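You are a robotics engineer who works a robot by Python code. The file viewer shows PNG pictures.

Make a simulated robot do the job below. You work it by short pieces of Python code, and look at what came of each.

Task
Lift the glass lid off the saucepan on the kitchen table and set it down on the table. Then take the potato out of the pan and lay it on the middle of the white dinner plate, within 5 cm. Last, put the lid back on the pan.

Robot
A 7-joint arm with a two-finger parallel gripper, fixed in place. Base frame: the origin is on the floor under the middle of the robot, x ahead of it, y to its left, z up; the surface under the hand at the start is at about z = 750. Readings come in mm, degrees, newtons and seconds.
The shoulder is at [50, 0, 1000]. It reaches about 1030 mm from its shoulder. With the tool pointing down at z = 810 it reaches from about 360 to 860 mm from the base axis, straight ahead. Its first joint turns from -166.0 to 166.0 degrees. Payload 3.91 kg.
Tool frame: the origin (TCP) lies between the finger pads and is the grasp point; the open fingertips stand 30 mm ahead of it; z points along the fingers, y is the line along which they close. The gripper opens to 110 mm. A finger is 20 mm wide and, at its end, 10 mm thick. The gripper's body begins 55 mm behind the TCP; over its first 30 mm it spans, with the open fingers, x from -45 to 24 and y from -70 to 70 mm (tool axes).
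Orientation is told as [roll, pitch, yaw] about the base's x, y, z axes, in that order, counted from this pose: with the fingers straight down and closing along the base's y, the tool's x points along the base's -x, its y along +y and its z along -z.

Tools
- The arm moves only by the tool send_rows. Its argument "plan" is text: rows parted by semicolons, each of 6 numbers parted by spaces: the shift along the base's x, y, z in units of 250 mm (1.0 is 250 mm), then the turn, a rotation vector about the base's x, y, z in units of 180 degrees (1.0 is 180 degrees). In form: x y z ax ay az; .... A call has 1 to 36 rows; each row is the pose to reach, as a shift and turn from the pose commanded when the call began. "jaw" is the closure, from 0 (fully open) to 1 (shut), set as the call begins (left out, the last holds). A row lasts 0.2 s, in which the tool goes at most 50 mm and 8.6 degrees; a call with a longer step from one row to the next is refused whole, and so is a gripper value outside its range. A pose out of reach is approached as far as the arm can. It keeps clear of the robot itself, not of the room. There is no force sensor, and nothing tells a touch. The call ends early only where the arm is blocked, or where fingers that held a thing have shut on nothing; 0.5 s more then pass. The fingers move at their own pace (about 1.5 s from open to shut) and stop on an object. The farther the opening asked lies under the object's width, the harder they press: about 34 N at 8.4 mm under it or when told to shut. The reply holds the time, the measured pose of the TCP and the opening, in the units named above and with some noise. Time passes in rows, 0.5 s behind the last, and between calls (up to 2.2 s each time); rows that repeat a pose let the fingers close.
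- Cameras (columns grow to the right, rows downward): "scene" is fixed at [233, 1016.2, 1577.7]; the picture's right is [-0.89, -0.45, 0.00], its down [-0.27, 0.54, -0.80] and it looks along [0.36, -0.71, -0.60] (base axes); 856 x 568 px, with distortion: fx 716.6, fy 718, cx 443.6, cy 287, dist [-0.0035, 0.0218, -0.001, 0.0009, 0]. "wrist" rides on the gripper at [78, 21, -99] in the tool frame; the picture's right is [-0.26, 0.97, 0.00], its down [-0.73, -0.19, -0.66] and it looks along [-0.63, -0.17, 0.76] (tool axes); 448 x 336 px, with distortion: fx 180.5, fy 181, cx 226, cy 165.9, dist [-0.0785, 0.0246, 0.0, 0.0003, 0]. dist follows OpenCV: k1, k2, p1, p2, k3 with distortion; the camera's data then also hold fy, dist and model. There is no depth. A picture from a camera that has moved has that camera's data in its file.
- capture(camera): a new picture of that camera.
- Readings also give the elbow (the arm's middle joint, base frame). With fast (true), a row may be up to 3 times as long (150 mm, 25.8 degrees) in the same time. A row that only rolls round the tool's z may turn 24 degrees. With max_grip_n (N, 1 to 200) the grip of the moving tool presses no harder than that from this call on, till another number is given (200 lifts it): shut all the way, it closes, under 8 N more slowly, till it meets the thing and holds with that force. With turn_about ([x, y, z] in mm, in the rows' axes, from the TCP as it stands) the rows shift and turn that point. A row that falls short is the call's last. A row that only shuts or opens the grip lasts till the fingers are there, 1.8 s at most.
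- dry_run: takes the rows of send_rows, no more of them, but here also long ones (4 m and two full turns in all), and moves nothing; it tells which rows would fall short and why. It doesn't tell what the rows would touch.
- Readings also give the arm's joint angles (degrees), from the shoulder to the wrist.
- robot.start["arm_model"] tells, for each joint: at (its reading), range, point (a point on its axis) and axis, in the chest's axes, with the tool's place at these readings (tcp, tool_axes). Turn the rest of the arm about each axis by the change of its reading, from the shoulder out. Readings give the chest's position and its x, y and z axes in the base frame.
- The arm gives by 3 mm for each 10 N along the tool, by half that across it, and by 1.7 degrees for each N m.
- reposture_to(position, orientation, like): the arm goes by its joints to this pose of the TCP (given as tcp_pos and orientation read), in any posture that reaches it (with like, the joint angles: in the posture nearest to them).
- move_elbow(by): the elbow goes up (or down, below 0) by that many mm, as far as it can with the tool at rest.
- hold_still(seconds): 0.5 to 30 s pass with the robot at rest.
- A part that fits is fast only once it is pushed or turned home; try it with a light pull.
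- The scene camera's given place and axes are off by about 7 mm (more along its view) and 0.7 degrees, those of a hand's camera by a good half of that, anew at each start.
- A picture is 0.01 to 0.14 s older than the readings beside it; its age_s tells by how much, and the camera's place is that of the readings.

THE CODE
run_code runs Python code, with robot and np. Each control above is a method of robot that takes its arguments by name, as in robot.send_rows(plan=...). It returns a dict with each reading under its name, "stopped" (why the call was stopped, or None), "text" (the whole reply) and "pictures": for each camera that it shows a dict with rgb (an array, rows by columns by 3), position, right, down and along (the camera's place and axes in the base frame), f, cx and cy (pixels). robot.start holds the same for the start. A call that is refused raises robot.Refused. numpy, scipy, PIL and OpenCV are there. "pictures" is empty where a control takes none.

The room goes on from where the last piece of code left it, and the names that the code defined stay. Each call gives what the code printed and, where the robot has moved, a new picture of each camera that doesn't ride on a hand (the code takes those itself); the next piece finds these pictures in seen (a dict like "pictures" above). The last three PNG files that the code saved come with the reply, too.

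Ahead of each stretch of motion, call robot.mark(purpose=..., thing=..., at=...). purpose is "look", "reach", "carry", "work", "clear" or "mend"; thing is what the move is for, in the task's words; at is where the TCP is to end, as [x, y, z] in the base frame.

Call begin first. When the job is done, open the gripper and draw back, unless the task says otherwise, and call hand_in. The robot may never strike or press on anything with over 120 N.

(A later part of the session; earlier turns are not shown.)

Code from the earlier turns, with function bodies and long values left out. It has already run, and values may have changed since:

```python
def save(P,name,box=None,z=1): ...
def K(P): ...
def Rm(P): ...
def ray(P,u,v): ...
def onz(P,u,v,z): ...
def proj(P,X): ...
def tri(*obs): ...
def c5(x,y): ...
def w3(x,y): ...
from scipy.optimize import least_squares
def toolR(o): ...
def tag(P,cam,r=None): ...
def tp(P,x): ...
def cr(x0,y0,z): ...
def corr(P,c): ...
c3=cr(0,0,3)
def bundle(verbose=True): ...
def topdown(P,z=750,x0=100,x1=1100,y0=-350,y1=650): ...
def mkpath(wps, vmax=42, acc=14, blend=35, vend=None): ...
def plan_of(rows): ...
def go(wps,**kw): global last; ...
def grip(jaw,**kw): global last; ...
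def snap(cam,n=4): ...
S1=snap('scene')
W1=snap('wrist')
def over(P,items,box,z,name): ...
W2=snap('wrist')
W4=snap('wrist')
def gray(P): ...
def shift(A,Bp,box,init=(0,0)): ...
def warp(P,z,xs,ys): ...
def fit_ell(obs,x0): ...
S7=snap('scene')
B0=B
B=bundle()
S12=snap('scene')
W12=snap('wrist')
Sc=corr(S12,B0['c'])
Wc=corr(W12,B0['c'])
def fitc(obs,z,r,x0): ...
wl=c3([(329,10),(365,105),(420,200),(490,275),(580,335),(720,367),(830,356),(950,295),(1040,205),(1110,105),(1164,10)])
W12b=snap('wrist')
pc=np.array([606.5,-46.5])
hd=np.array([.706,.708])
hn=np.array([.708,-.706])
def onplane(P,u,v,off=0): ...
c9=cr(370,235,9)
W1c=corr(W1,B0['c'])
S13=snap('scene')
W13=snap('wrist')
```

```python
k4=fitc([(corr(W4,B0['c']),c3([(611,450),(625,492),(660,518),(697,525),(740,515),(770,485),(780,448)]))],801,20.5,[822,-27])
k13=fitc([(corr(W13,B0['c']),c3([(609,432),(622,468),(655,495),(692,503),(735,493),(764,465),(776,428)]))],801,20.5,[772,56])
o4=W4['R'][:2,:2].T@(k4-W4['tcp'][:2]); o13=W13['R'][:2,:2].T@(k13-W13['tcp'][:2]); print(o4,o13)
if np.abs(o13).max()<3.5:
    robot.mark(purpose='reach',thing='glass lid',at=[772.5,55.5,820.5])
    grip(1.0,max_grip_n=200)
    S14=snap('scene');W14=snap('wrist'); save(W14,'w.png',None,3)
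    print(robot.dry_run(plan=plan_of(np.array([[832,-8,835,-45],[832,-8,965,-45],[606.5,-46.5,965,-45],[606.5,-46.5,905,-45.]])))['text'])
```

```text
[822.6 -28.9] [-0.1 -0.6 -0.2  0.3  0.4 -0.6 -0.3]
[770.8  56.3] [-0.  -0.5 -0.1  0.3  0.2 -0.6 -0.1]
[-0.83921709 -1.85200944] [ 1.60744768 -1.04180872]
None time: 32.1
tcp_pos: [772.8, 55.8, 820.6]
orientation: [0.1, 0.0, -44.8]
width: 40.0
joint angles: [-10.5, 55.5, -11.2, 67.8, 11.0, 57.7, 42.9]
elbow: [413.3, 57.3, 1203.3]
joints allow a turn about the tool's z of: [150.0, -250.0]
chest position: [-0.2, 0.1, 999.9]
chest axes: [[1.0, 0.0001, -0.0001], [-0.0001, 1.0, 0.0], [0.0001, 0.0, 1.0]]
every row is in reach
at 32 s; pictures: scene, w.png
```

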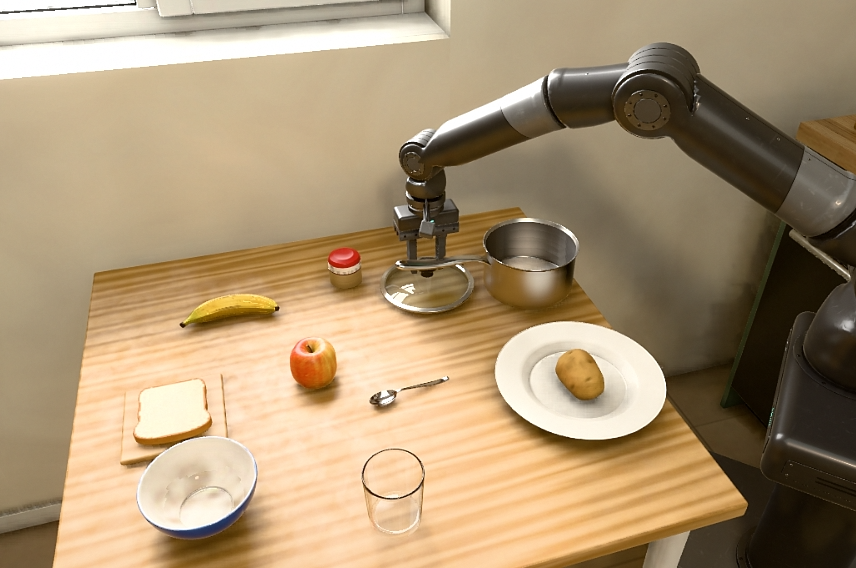

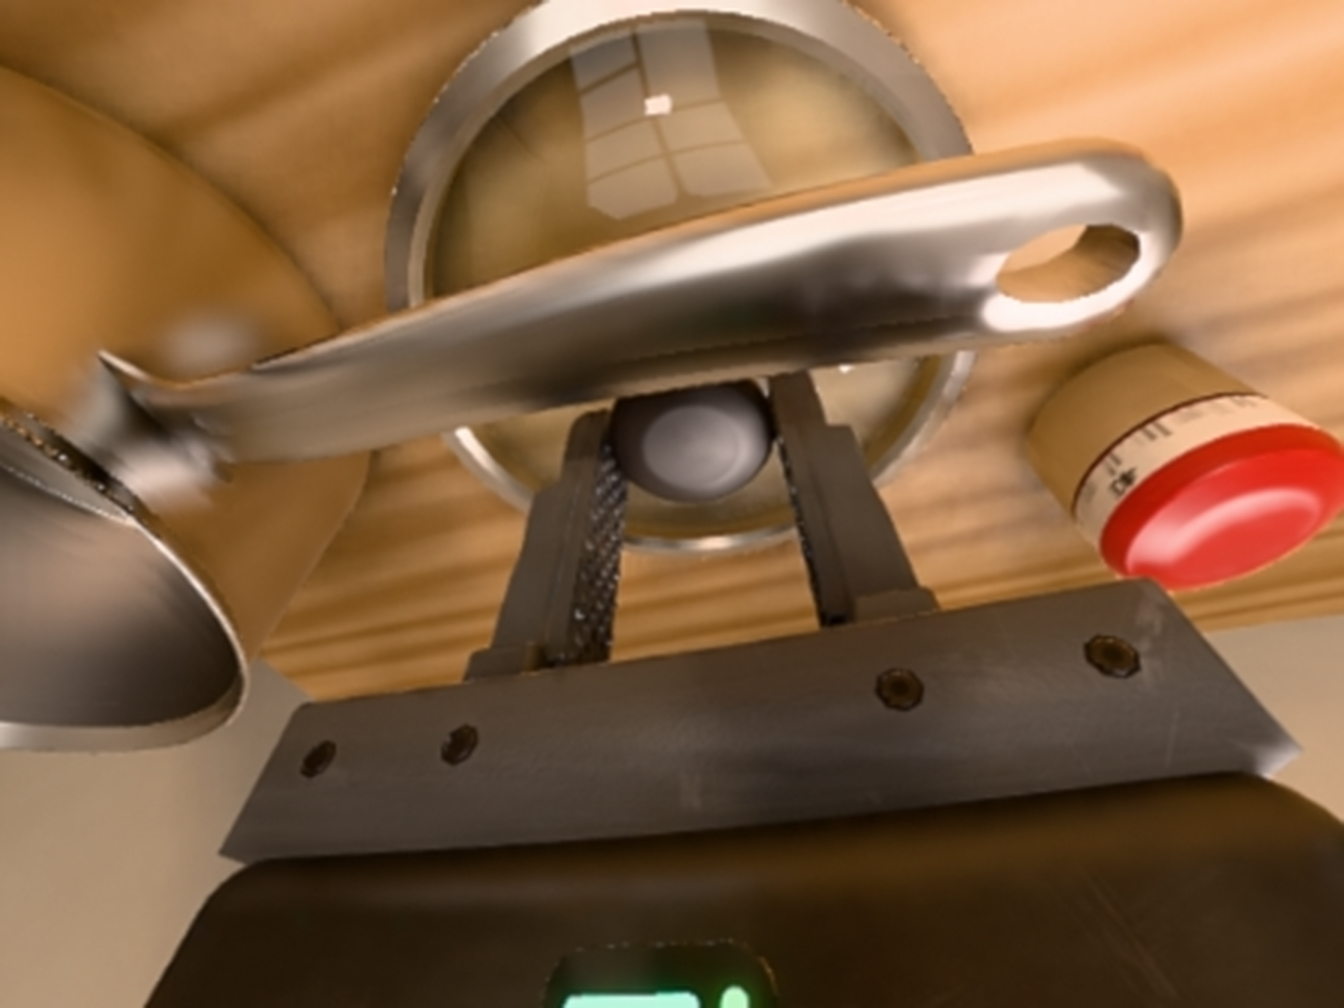

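```python
robot.mark(purpose='carry',thing='glass lid',at=[607.8,-48,922])
r=go([(773.5,54.5,834,-45),(831,-8,836,-45),(831,-8,972,-45),(607.8,-48,968,-45),(607.8,-48,922,-45)],blend=[10,30,35,35],vmax=30,acc=7,vend=7)
S15=snap('scene');W15=snap('wrist')
save(W15,'w.png',None,3); save(S15,'s.png',(460,160,620,320),6)
```

```text
20 rows None time: 36.6
tcp_pos: [607.0, -46.2, 921.8]
orientation: [0.1, 0.0, -44.8]
width: 40.0
joint angles: [-6.7, 28.0, -14.8, 102.8, 9.0, 50.2, 32.6]
elbow: [280.8, 16.4, 1353.5]
joints allow a turn about the tool's z of: [180.0, -260.0]
chest position: [-0.2, 0.1, 999.9]
chest axes: [[1.0, 0.0001, -0.0002], [-0.0001, 1.0, 0.0], [0.0002, 0.0, 1.0]]
at 37 s; pictures: scene, w.png, s.png
```

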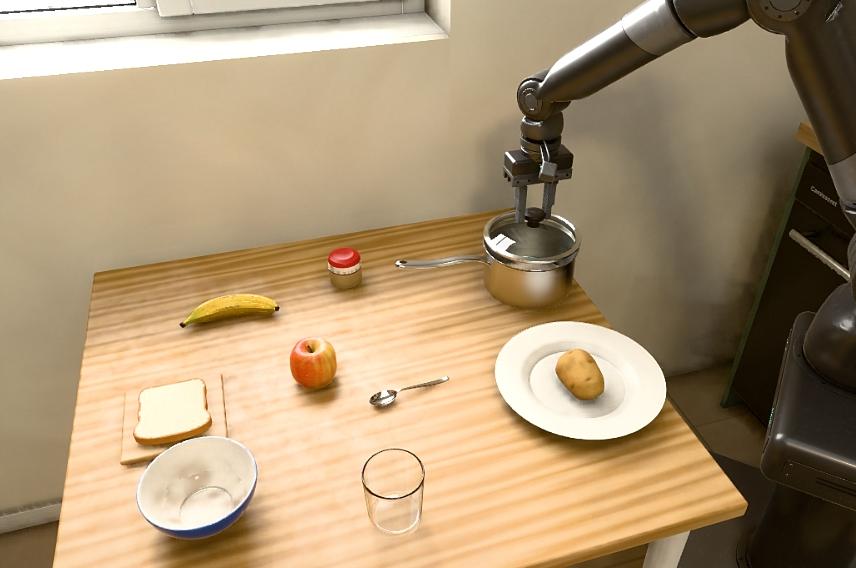

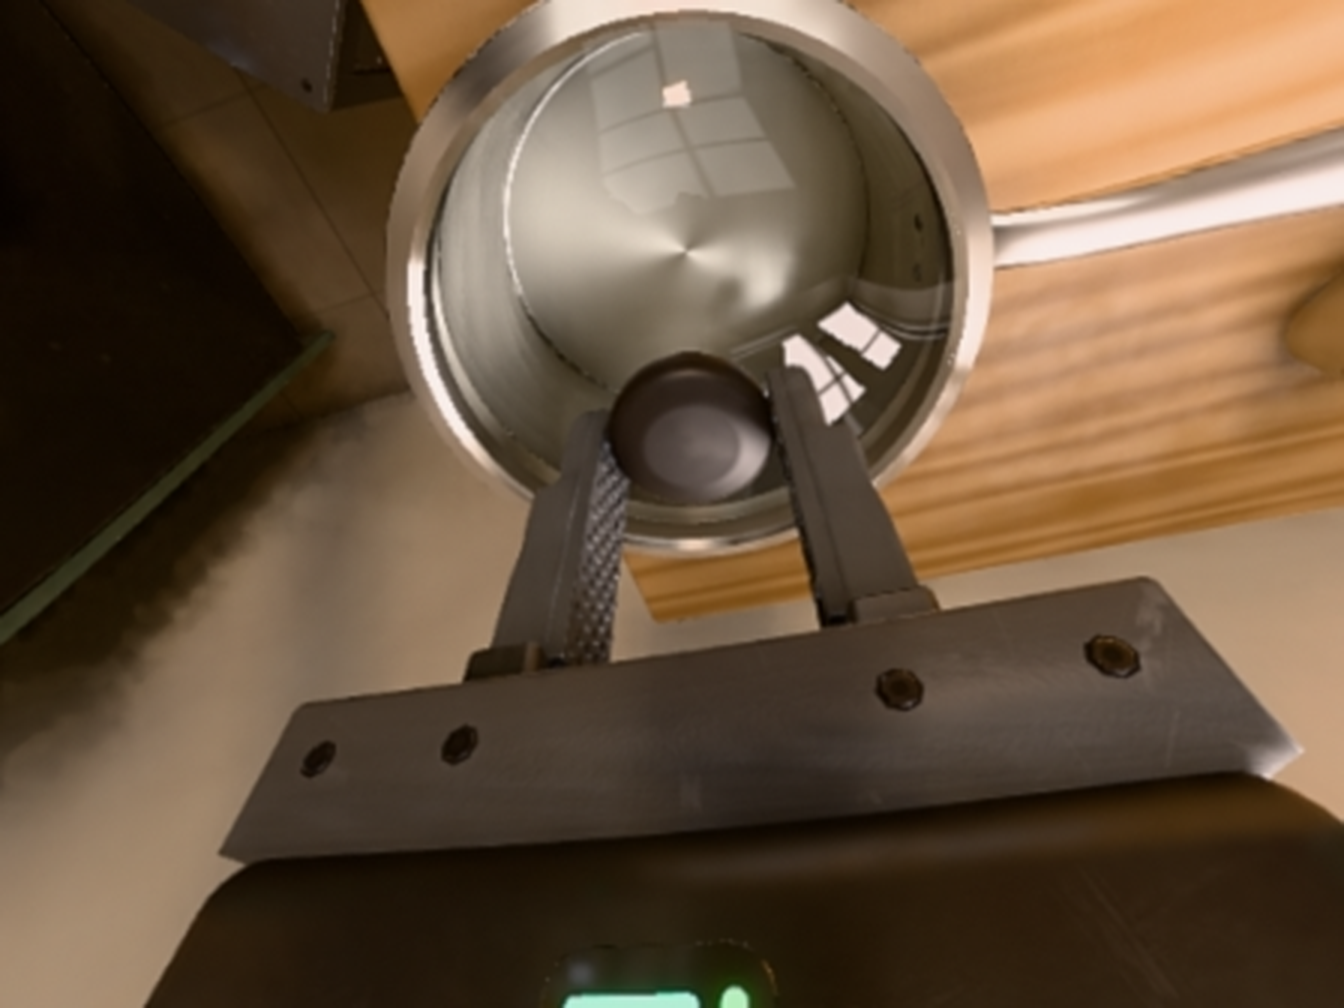

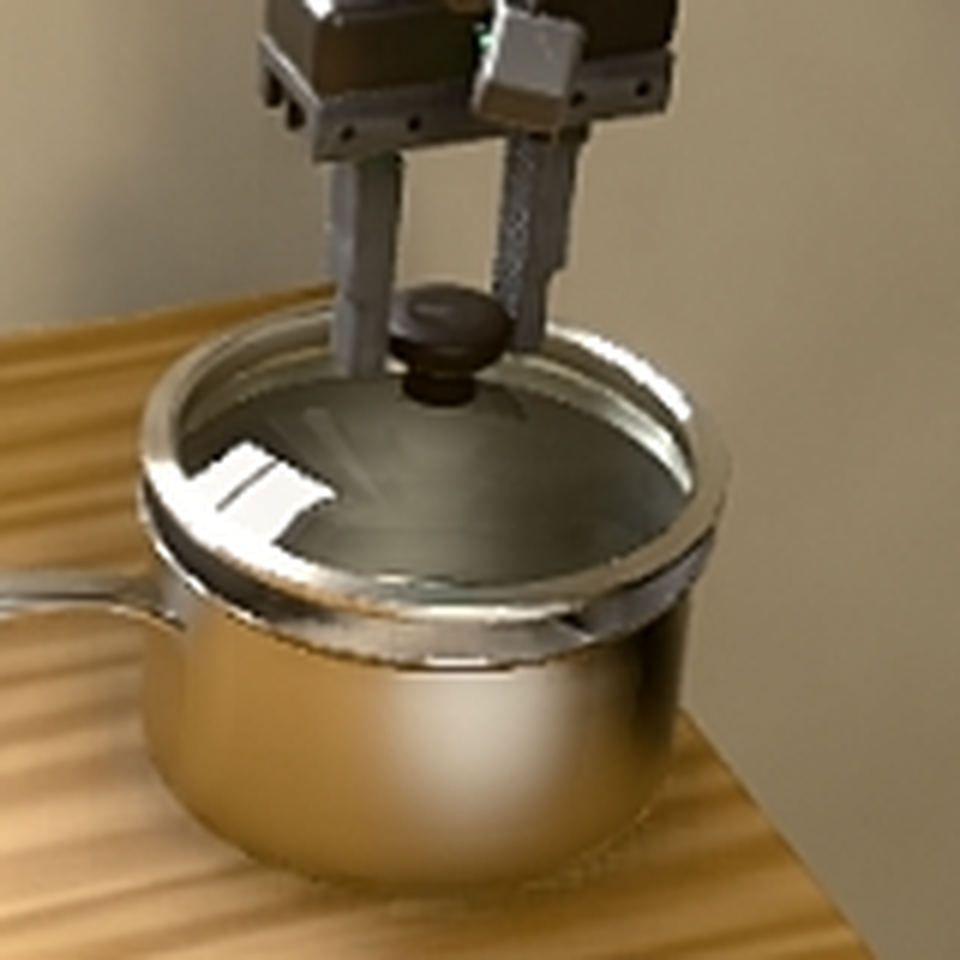

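```python
Sc=corr(S15,B0['c'])
print('expected',proj(Sc,[606.5,-46.5,866+16.1])-proj(Sc,[606.5,-46.5,866]),'knob',shift(S1,S15,(524,222,542,238),(1,-7)),'refl',shift(S1,S15,(488,238,518,262),(1,-7)))
print('pan',shift(S1,S15,(392,252,470,272)))
Wc=corr(W15,B0['c']);W2c=corr(W2,B0['c'])
a=fitc([(W2c,c3([(379,290),(392,190),(440,100),(510,32),(880,32),(950,105),(993,200),(1005,275),(985,370),(930,455),(395,375),(445,460),(500,512),(690,570)]))],840.5,90.5,[606,-46])
b=fitc([(Wc,c3([(386,260),(400,170),(445,85),(510,20),(865,20),(930,85),(975,165),(993,260),(975,360),(925,445),(400,355),(445,440),(500,492),(700,553)]))],856.6,90.5,[606,-46])
fa=fitc([(W2c,c3([(497,230),(520,135),(570,70),(850,110),(884,215),(865,320),(520,335),(570,385)]))],753,82.3,[606,-46])
fb=fitc([(Wc,c3([(506,220),(525,130),(575,65),(835,90),(868,200),(860,270),(520,300),(570,368)]))],753,82.3,[606,-46])
print(a-fa,b-fb)
```

```text
expected [[ 0.70841556 -7.54577696]] knob (array([ 1.11, -7.78]), 0.782) refl (array([ 0.66, -7.33]), 0.943)
pan (array([ 0.02, -0.06]), 0.991)
[607.5 -48.8] [ 0.5  0.4 -0.1 -0.1  0.4  0.4  0.6  1.7  1.5 -0.4  1.1  0.9  1.3  0.7]
[604.2 -46. ] [ 0.1  0.3  0.2  0.2 -0.5 -0.7 -0.2  0.6  1.   0.9  0.4  0.7 -0.2 -0.9]
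[607.5 -46.4] [-0.5 -0.2  0.3  0.  -0.5  0.8  1.8 -1.3]
[604.2 -45.2] [-0.5 -0.1  0.   3.   0.4  0.2  1.4  2.5]
[-0.02401658 -2.42191827] [-0.00324901 -0.78645967]
at 37 s; pictures: none, as the robot has not moved
```

```python
robot.mark(purpose='carry',thing='glass lid',at=[608.1,-48.6,904])
r=go([(608.1,-48.6,903.5,-45)],acc=6,vend=3)
S16=snap('scene');W16=snap('wrist')
print('knob',shift(S1,S16,(524,222,542,238)),'refl',shift(S1,S16,(488,238,518,262)),'front rim',shift(S1,S16,(500,260,570,276)),'pan',shift(S1,S16,(392,252,470,272)))
save(W16,'w.png',None,3); save(S16,'s.png',(460,160,620,320),6)
```

```text
5 rows None time: 37.8
tcp_pos: [607.3, -48.7, 905.4]
orientation: [0.1, -0.1, -44.8]
width: 40.0
joint angles: [-6.3, 29.3, -14.5, 103.4, 9.5, 48.4, 32.1]
elbow: [289.6, 16.8, 1348.3]
joints allow a turn about the tool's z of: [180.0, -260.0]
chest position: [-0.4, 0.1, 999.9]
chest axes: [[1.0, 0.0001, 0.0001], [-0.0001, 1.0, 0.0], [-0.0001, 0.0, 1.0]]
knob (array([ 0.26, -0.66]), 0.756) refl (array([ 0.35, -0.06]), 0.977) front rim (array([ 0.25, -0.12]), 0.982) pan (array([ 0.01, -0.05]), 0.991)
at 38 s; pictures: scene, w.png, s.png
```

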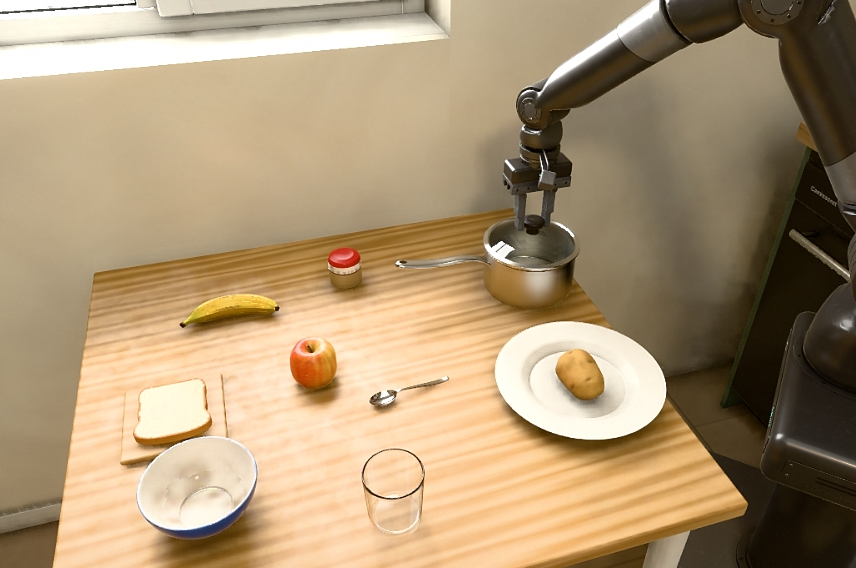

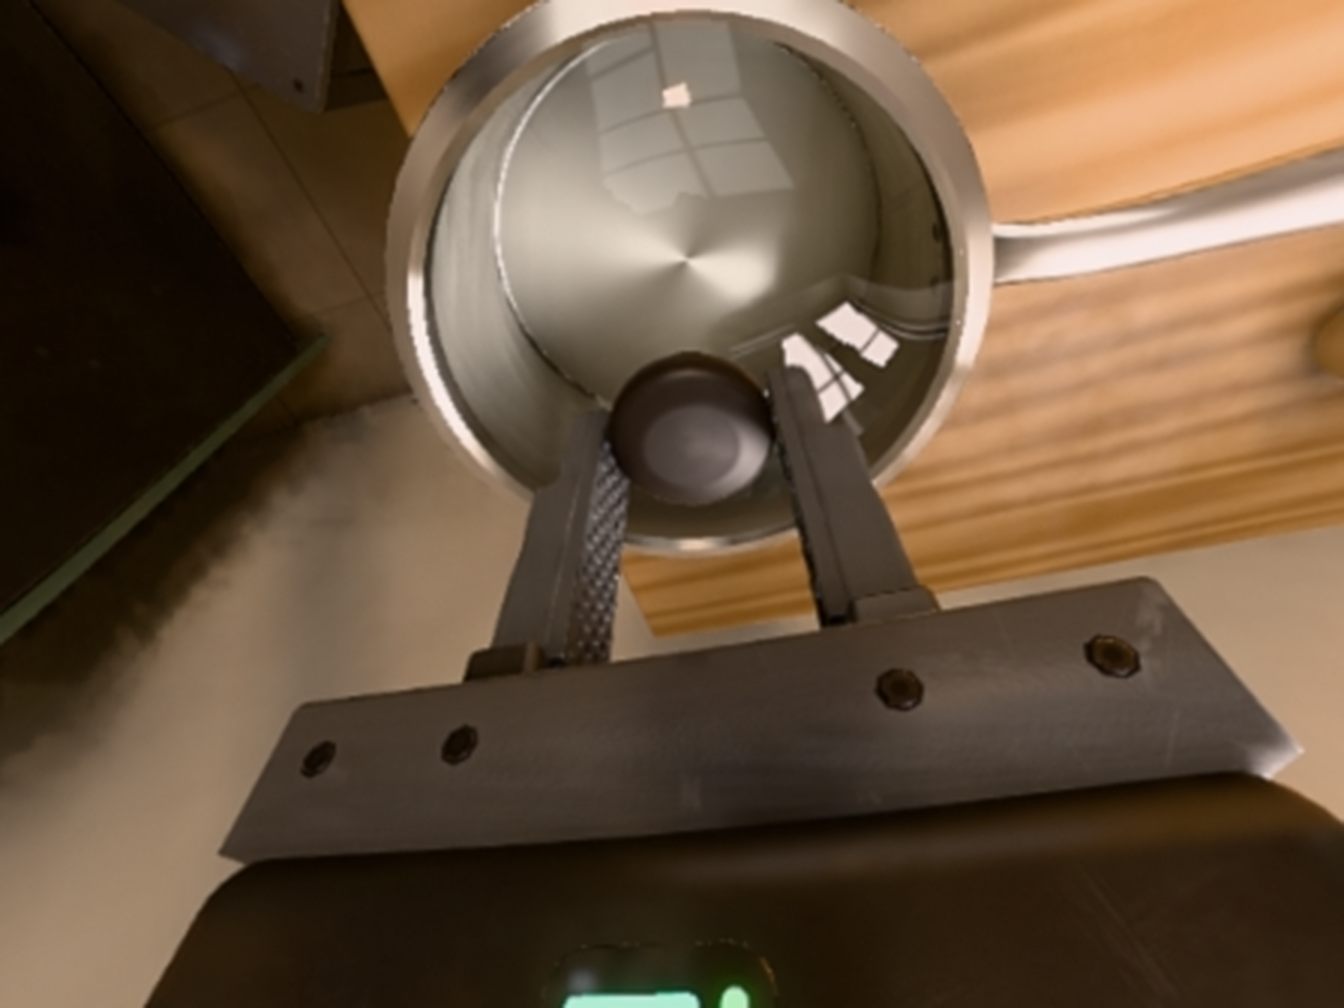

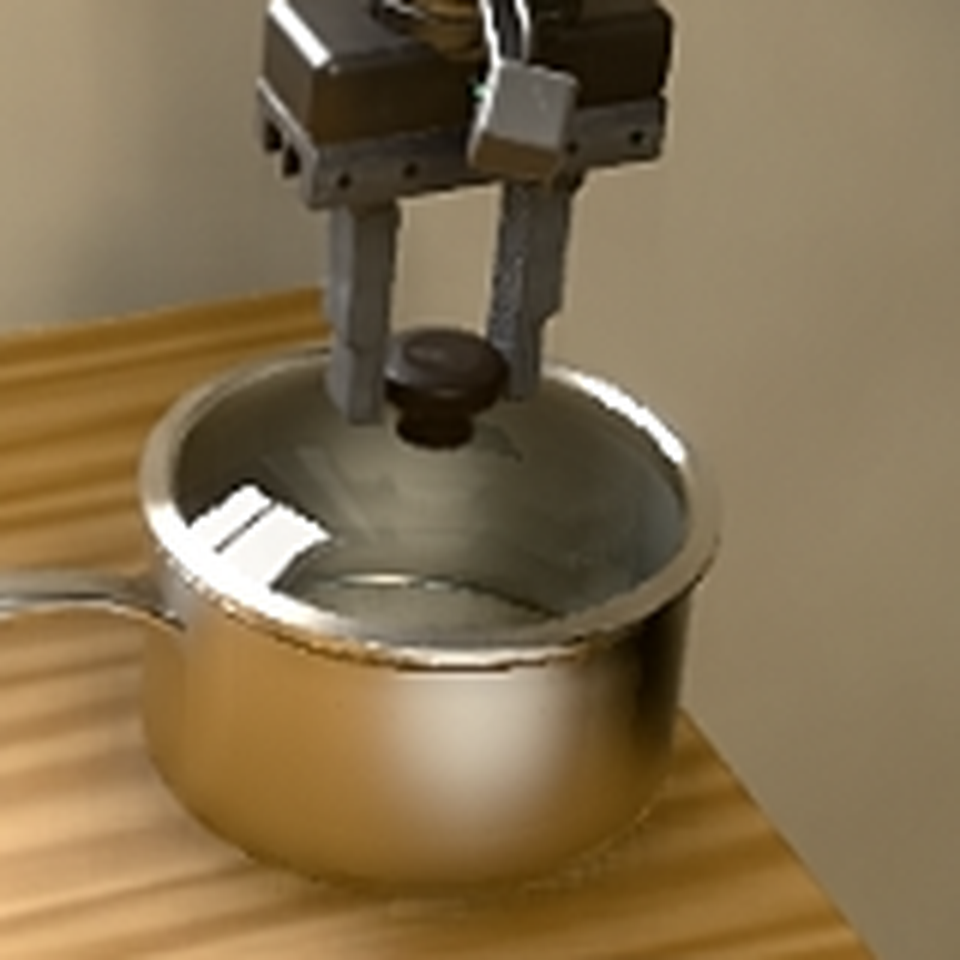

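```python
robot.mark(purpose='clear',thing='glass lid',at=[590,-40,1050])
grip(0.3)
r=go([(608.1,-48.6,990,-45),(590,-40,1050,-45)],blend=35,jaw=0.0)
S17=snap('scene');W17=snap('wrist'); Sc=corr(S17,B['c'])
for n,b in dict(knob=(520,212,547,238),rim=(500,260,570,276),handle=(392,252,470,272),timer=(325,243,366,292),plate=(490,340,540,420),spoon=(365,372,452,410),apple=(285,333,342,392),glass=(358,445,430,535)).items(): print(n,shift(S1,S17,b))
print('potato',onz(Sc,580.5,374.5,780).round(),'plate',B['well'][:2].round())
save(W17,'w.png',None,3); save(S17,'s.png',(460,190,690,450),4)
```

```text
None time: 39.0
tcp_pos: [607.9, -46.6, 904.2]
orientation: [0.1, 0.0, -44.8]
width: 77.1
joint angles: [-6.3, 29.6, -14.4, 103.5, 9.5, 48.0, 32.1]
elbow: [290.2, 17.8, 1343.6]
joints allow a turn about the tool's z of: [180.0, -260.0]
chest position: [-0.2, 0.1, 999.9]
chest axes: [[1.0, 0.0001, -0.0001], [-0.0001, 1.0, 0.0], [0.0001, 0.0, 1.0]]
7 rows None time: 40.9
tcp_pos: [589.9, -38.6, 1050.7]
orientation: [0.1, -0.1, -44.8]
width: 109.7
joint angles: [-8.8, 17.7, -15.9, 98.0, 5.3, 64.9, 36.2]
elbow: [213.2, 15.9, 1388.3]
joints allow a turn about the tool's z of: [180.0, -220.0]
chest position: [-0.3, 0.1, 999.9]
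chest axes: [[1.0, 0.0001, 0.0], [-0.0001, 1.0, 0.0], [0.0, 0.0, 1.0]]
knob (array([ 0.25, -0.43]), 0.929)
rim (array([ 0.32, -0.16]), 0.973)
handle (array([ 0.03, -0.03]), 0.986)
timer (array([-0.02,  0.01]), 0.995)
plate (array([0.01, 0.03]), 0.999)
spoon (array([ 0.02, -0.01]), 0.999)
apple (array([ 0., -0.]), 1.0)
glass (array([-0.,  0.]), 1.0)
potato [423. 181. 780.] plate [425. 178.]
at 41 s; pictures: scene, w.png, s.png
```

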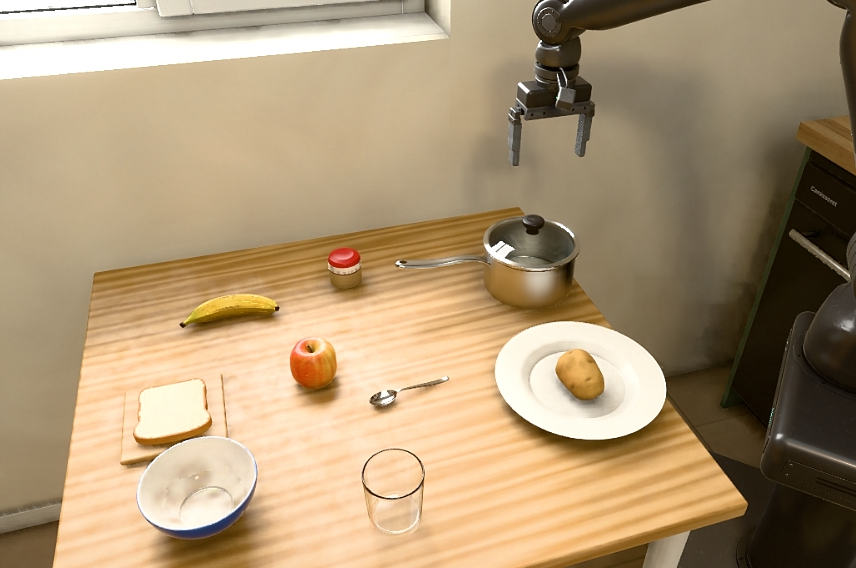

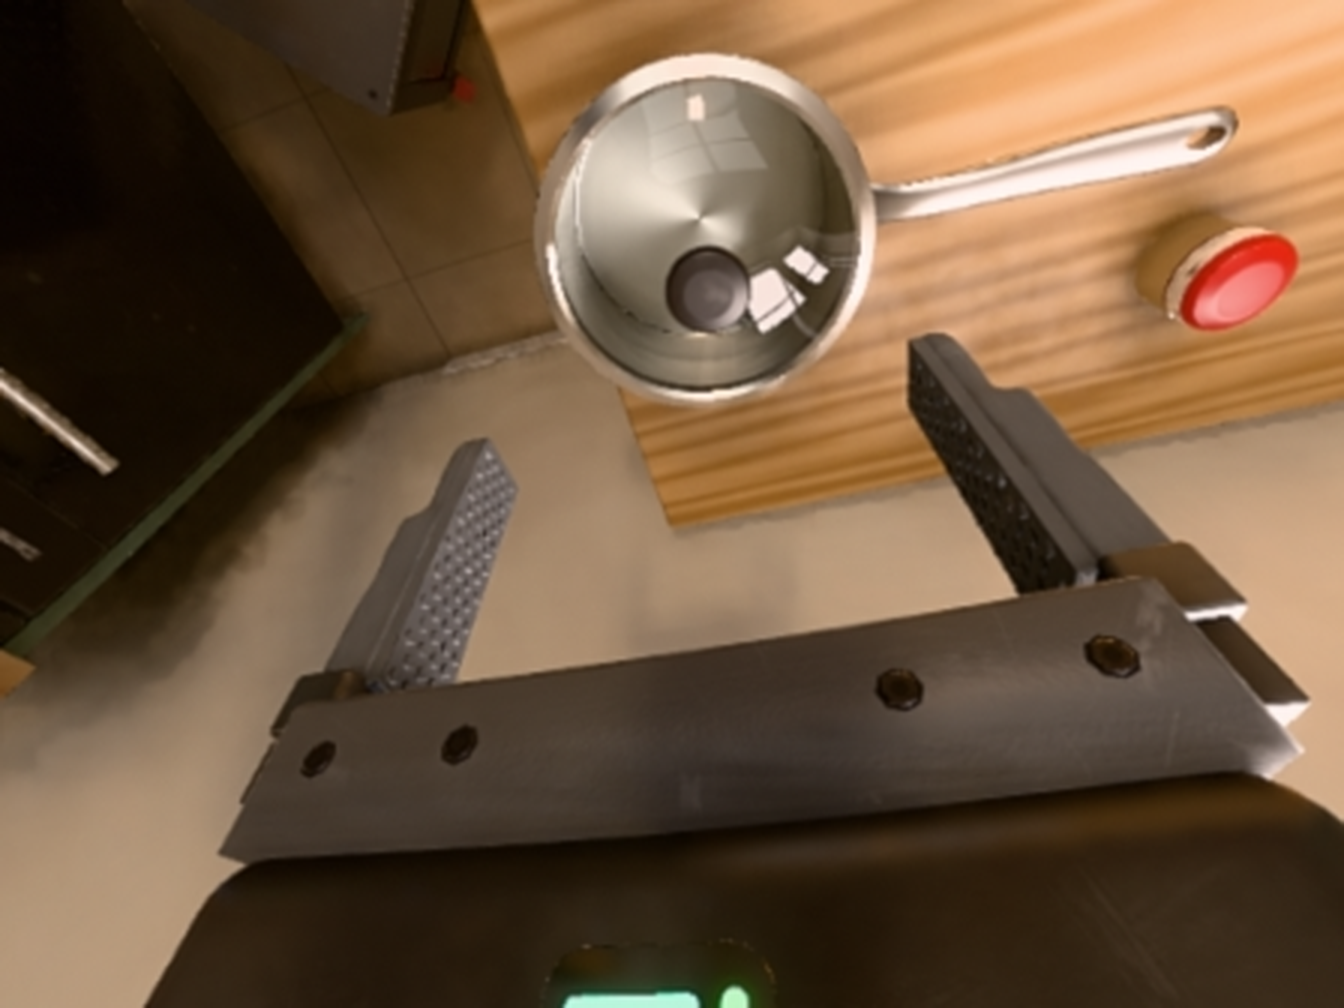

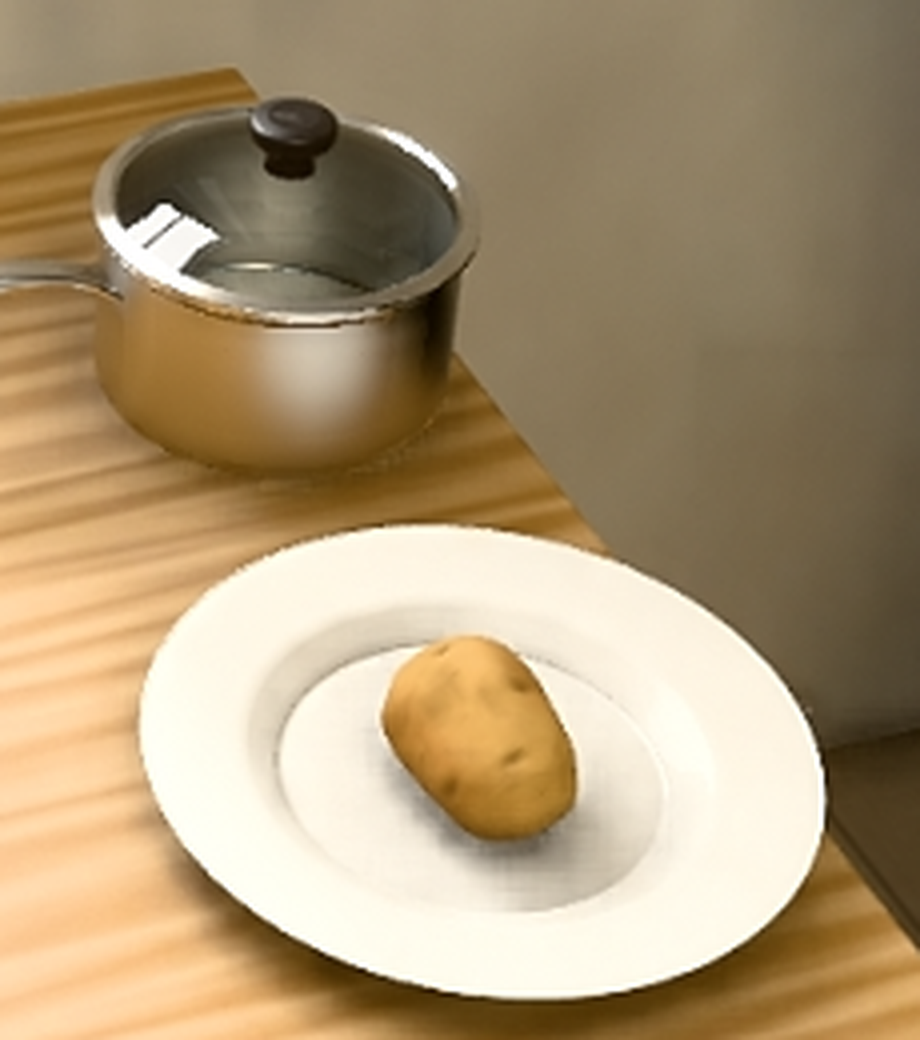

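Request:
hand_in()

```text
Handed in.
```

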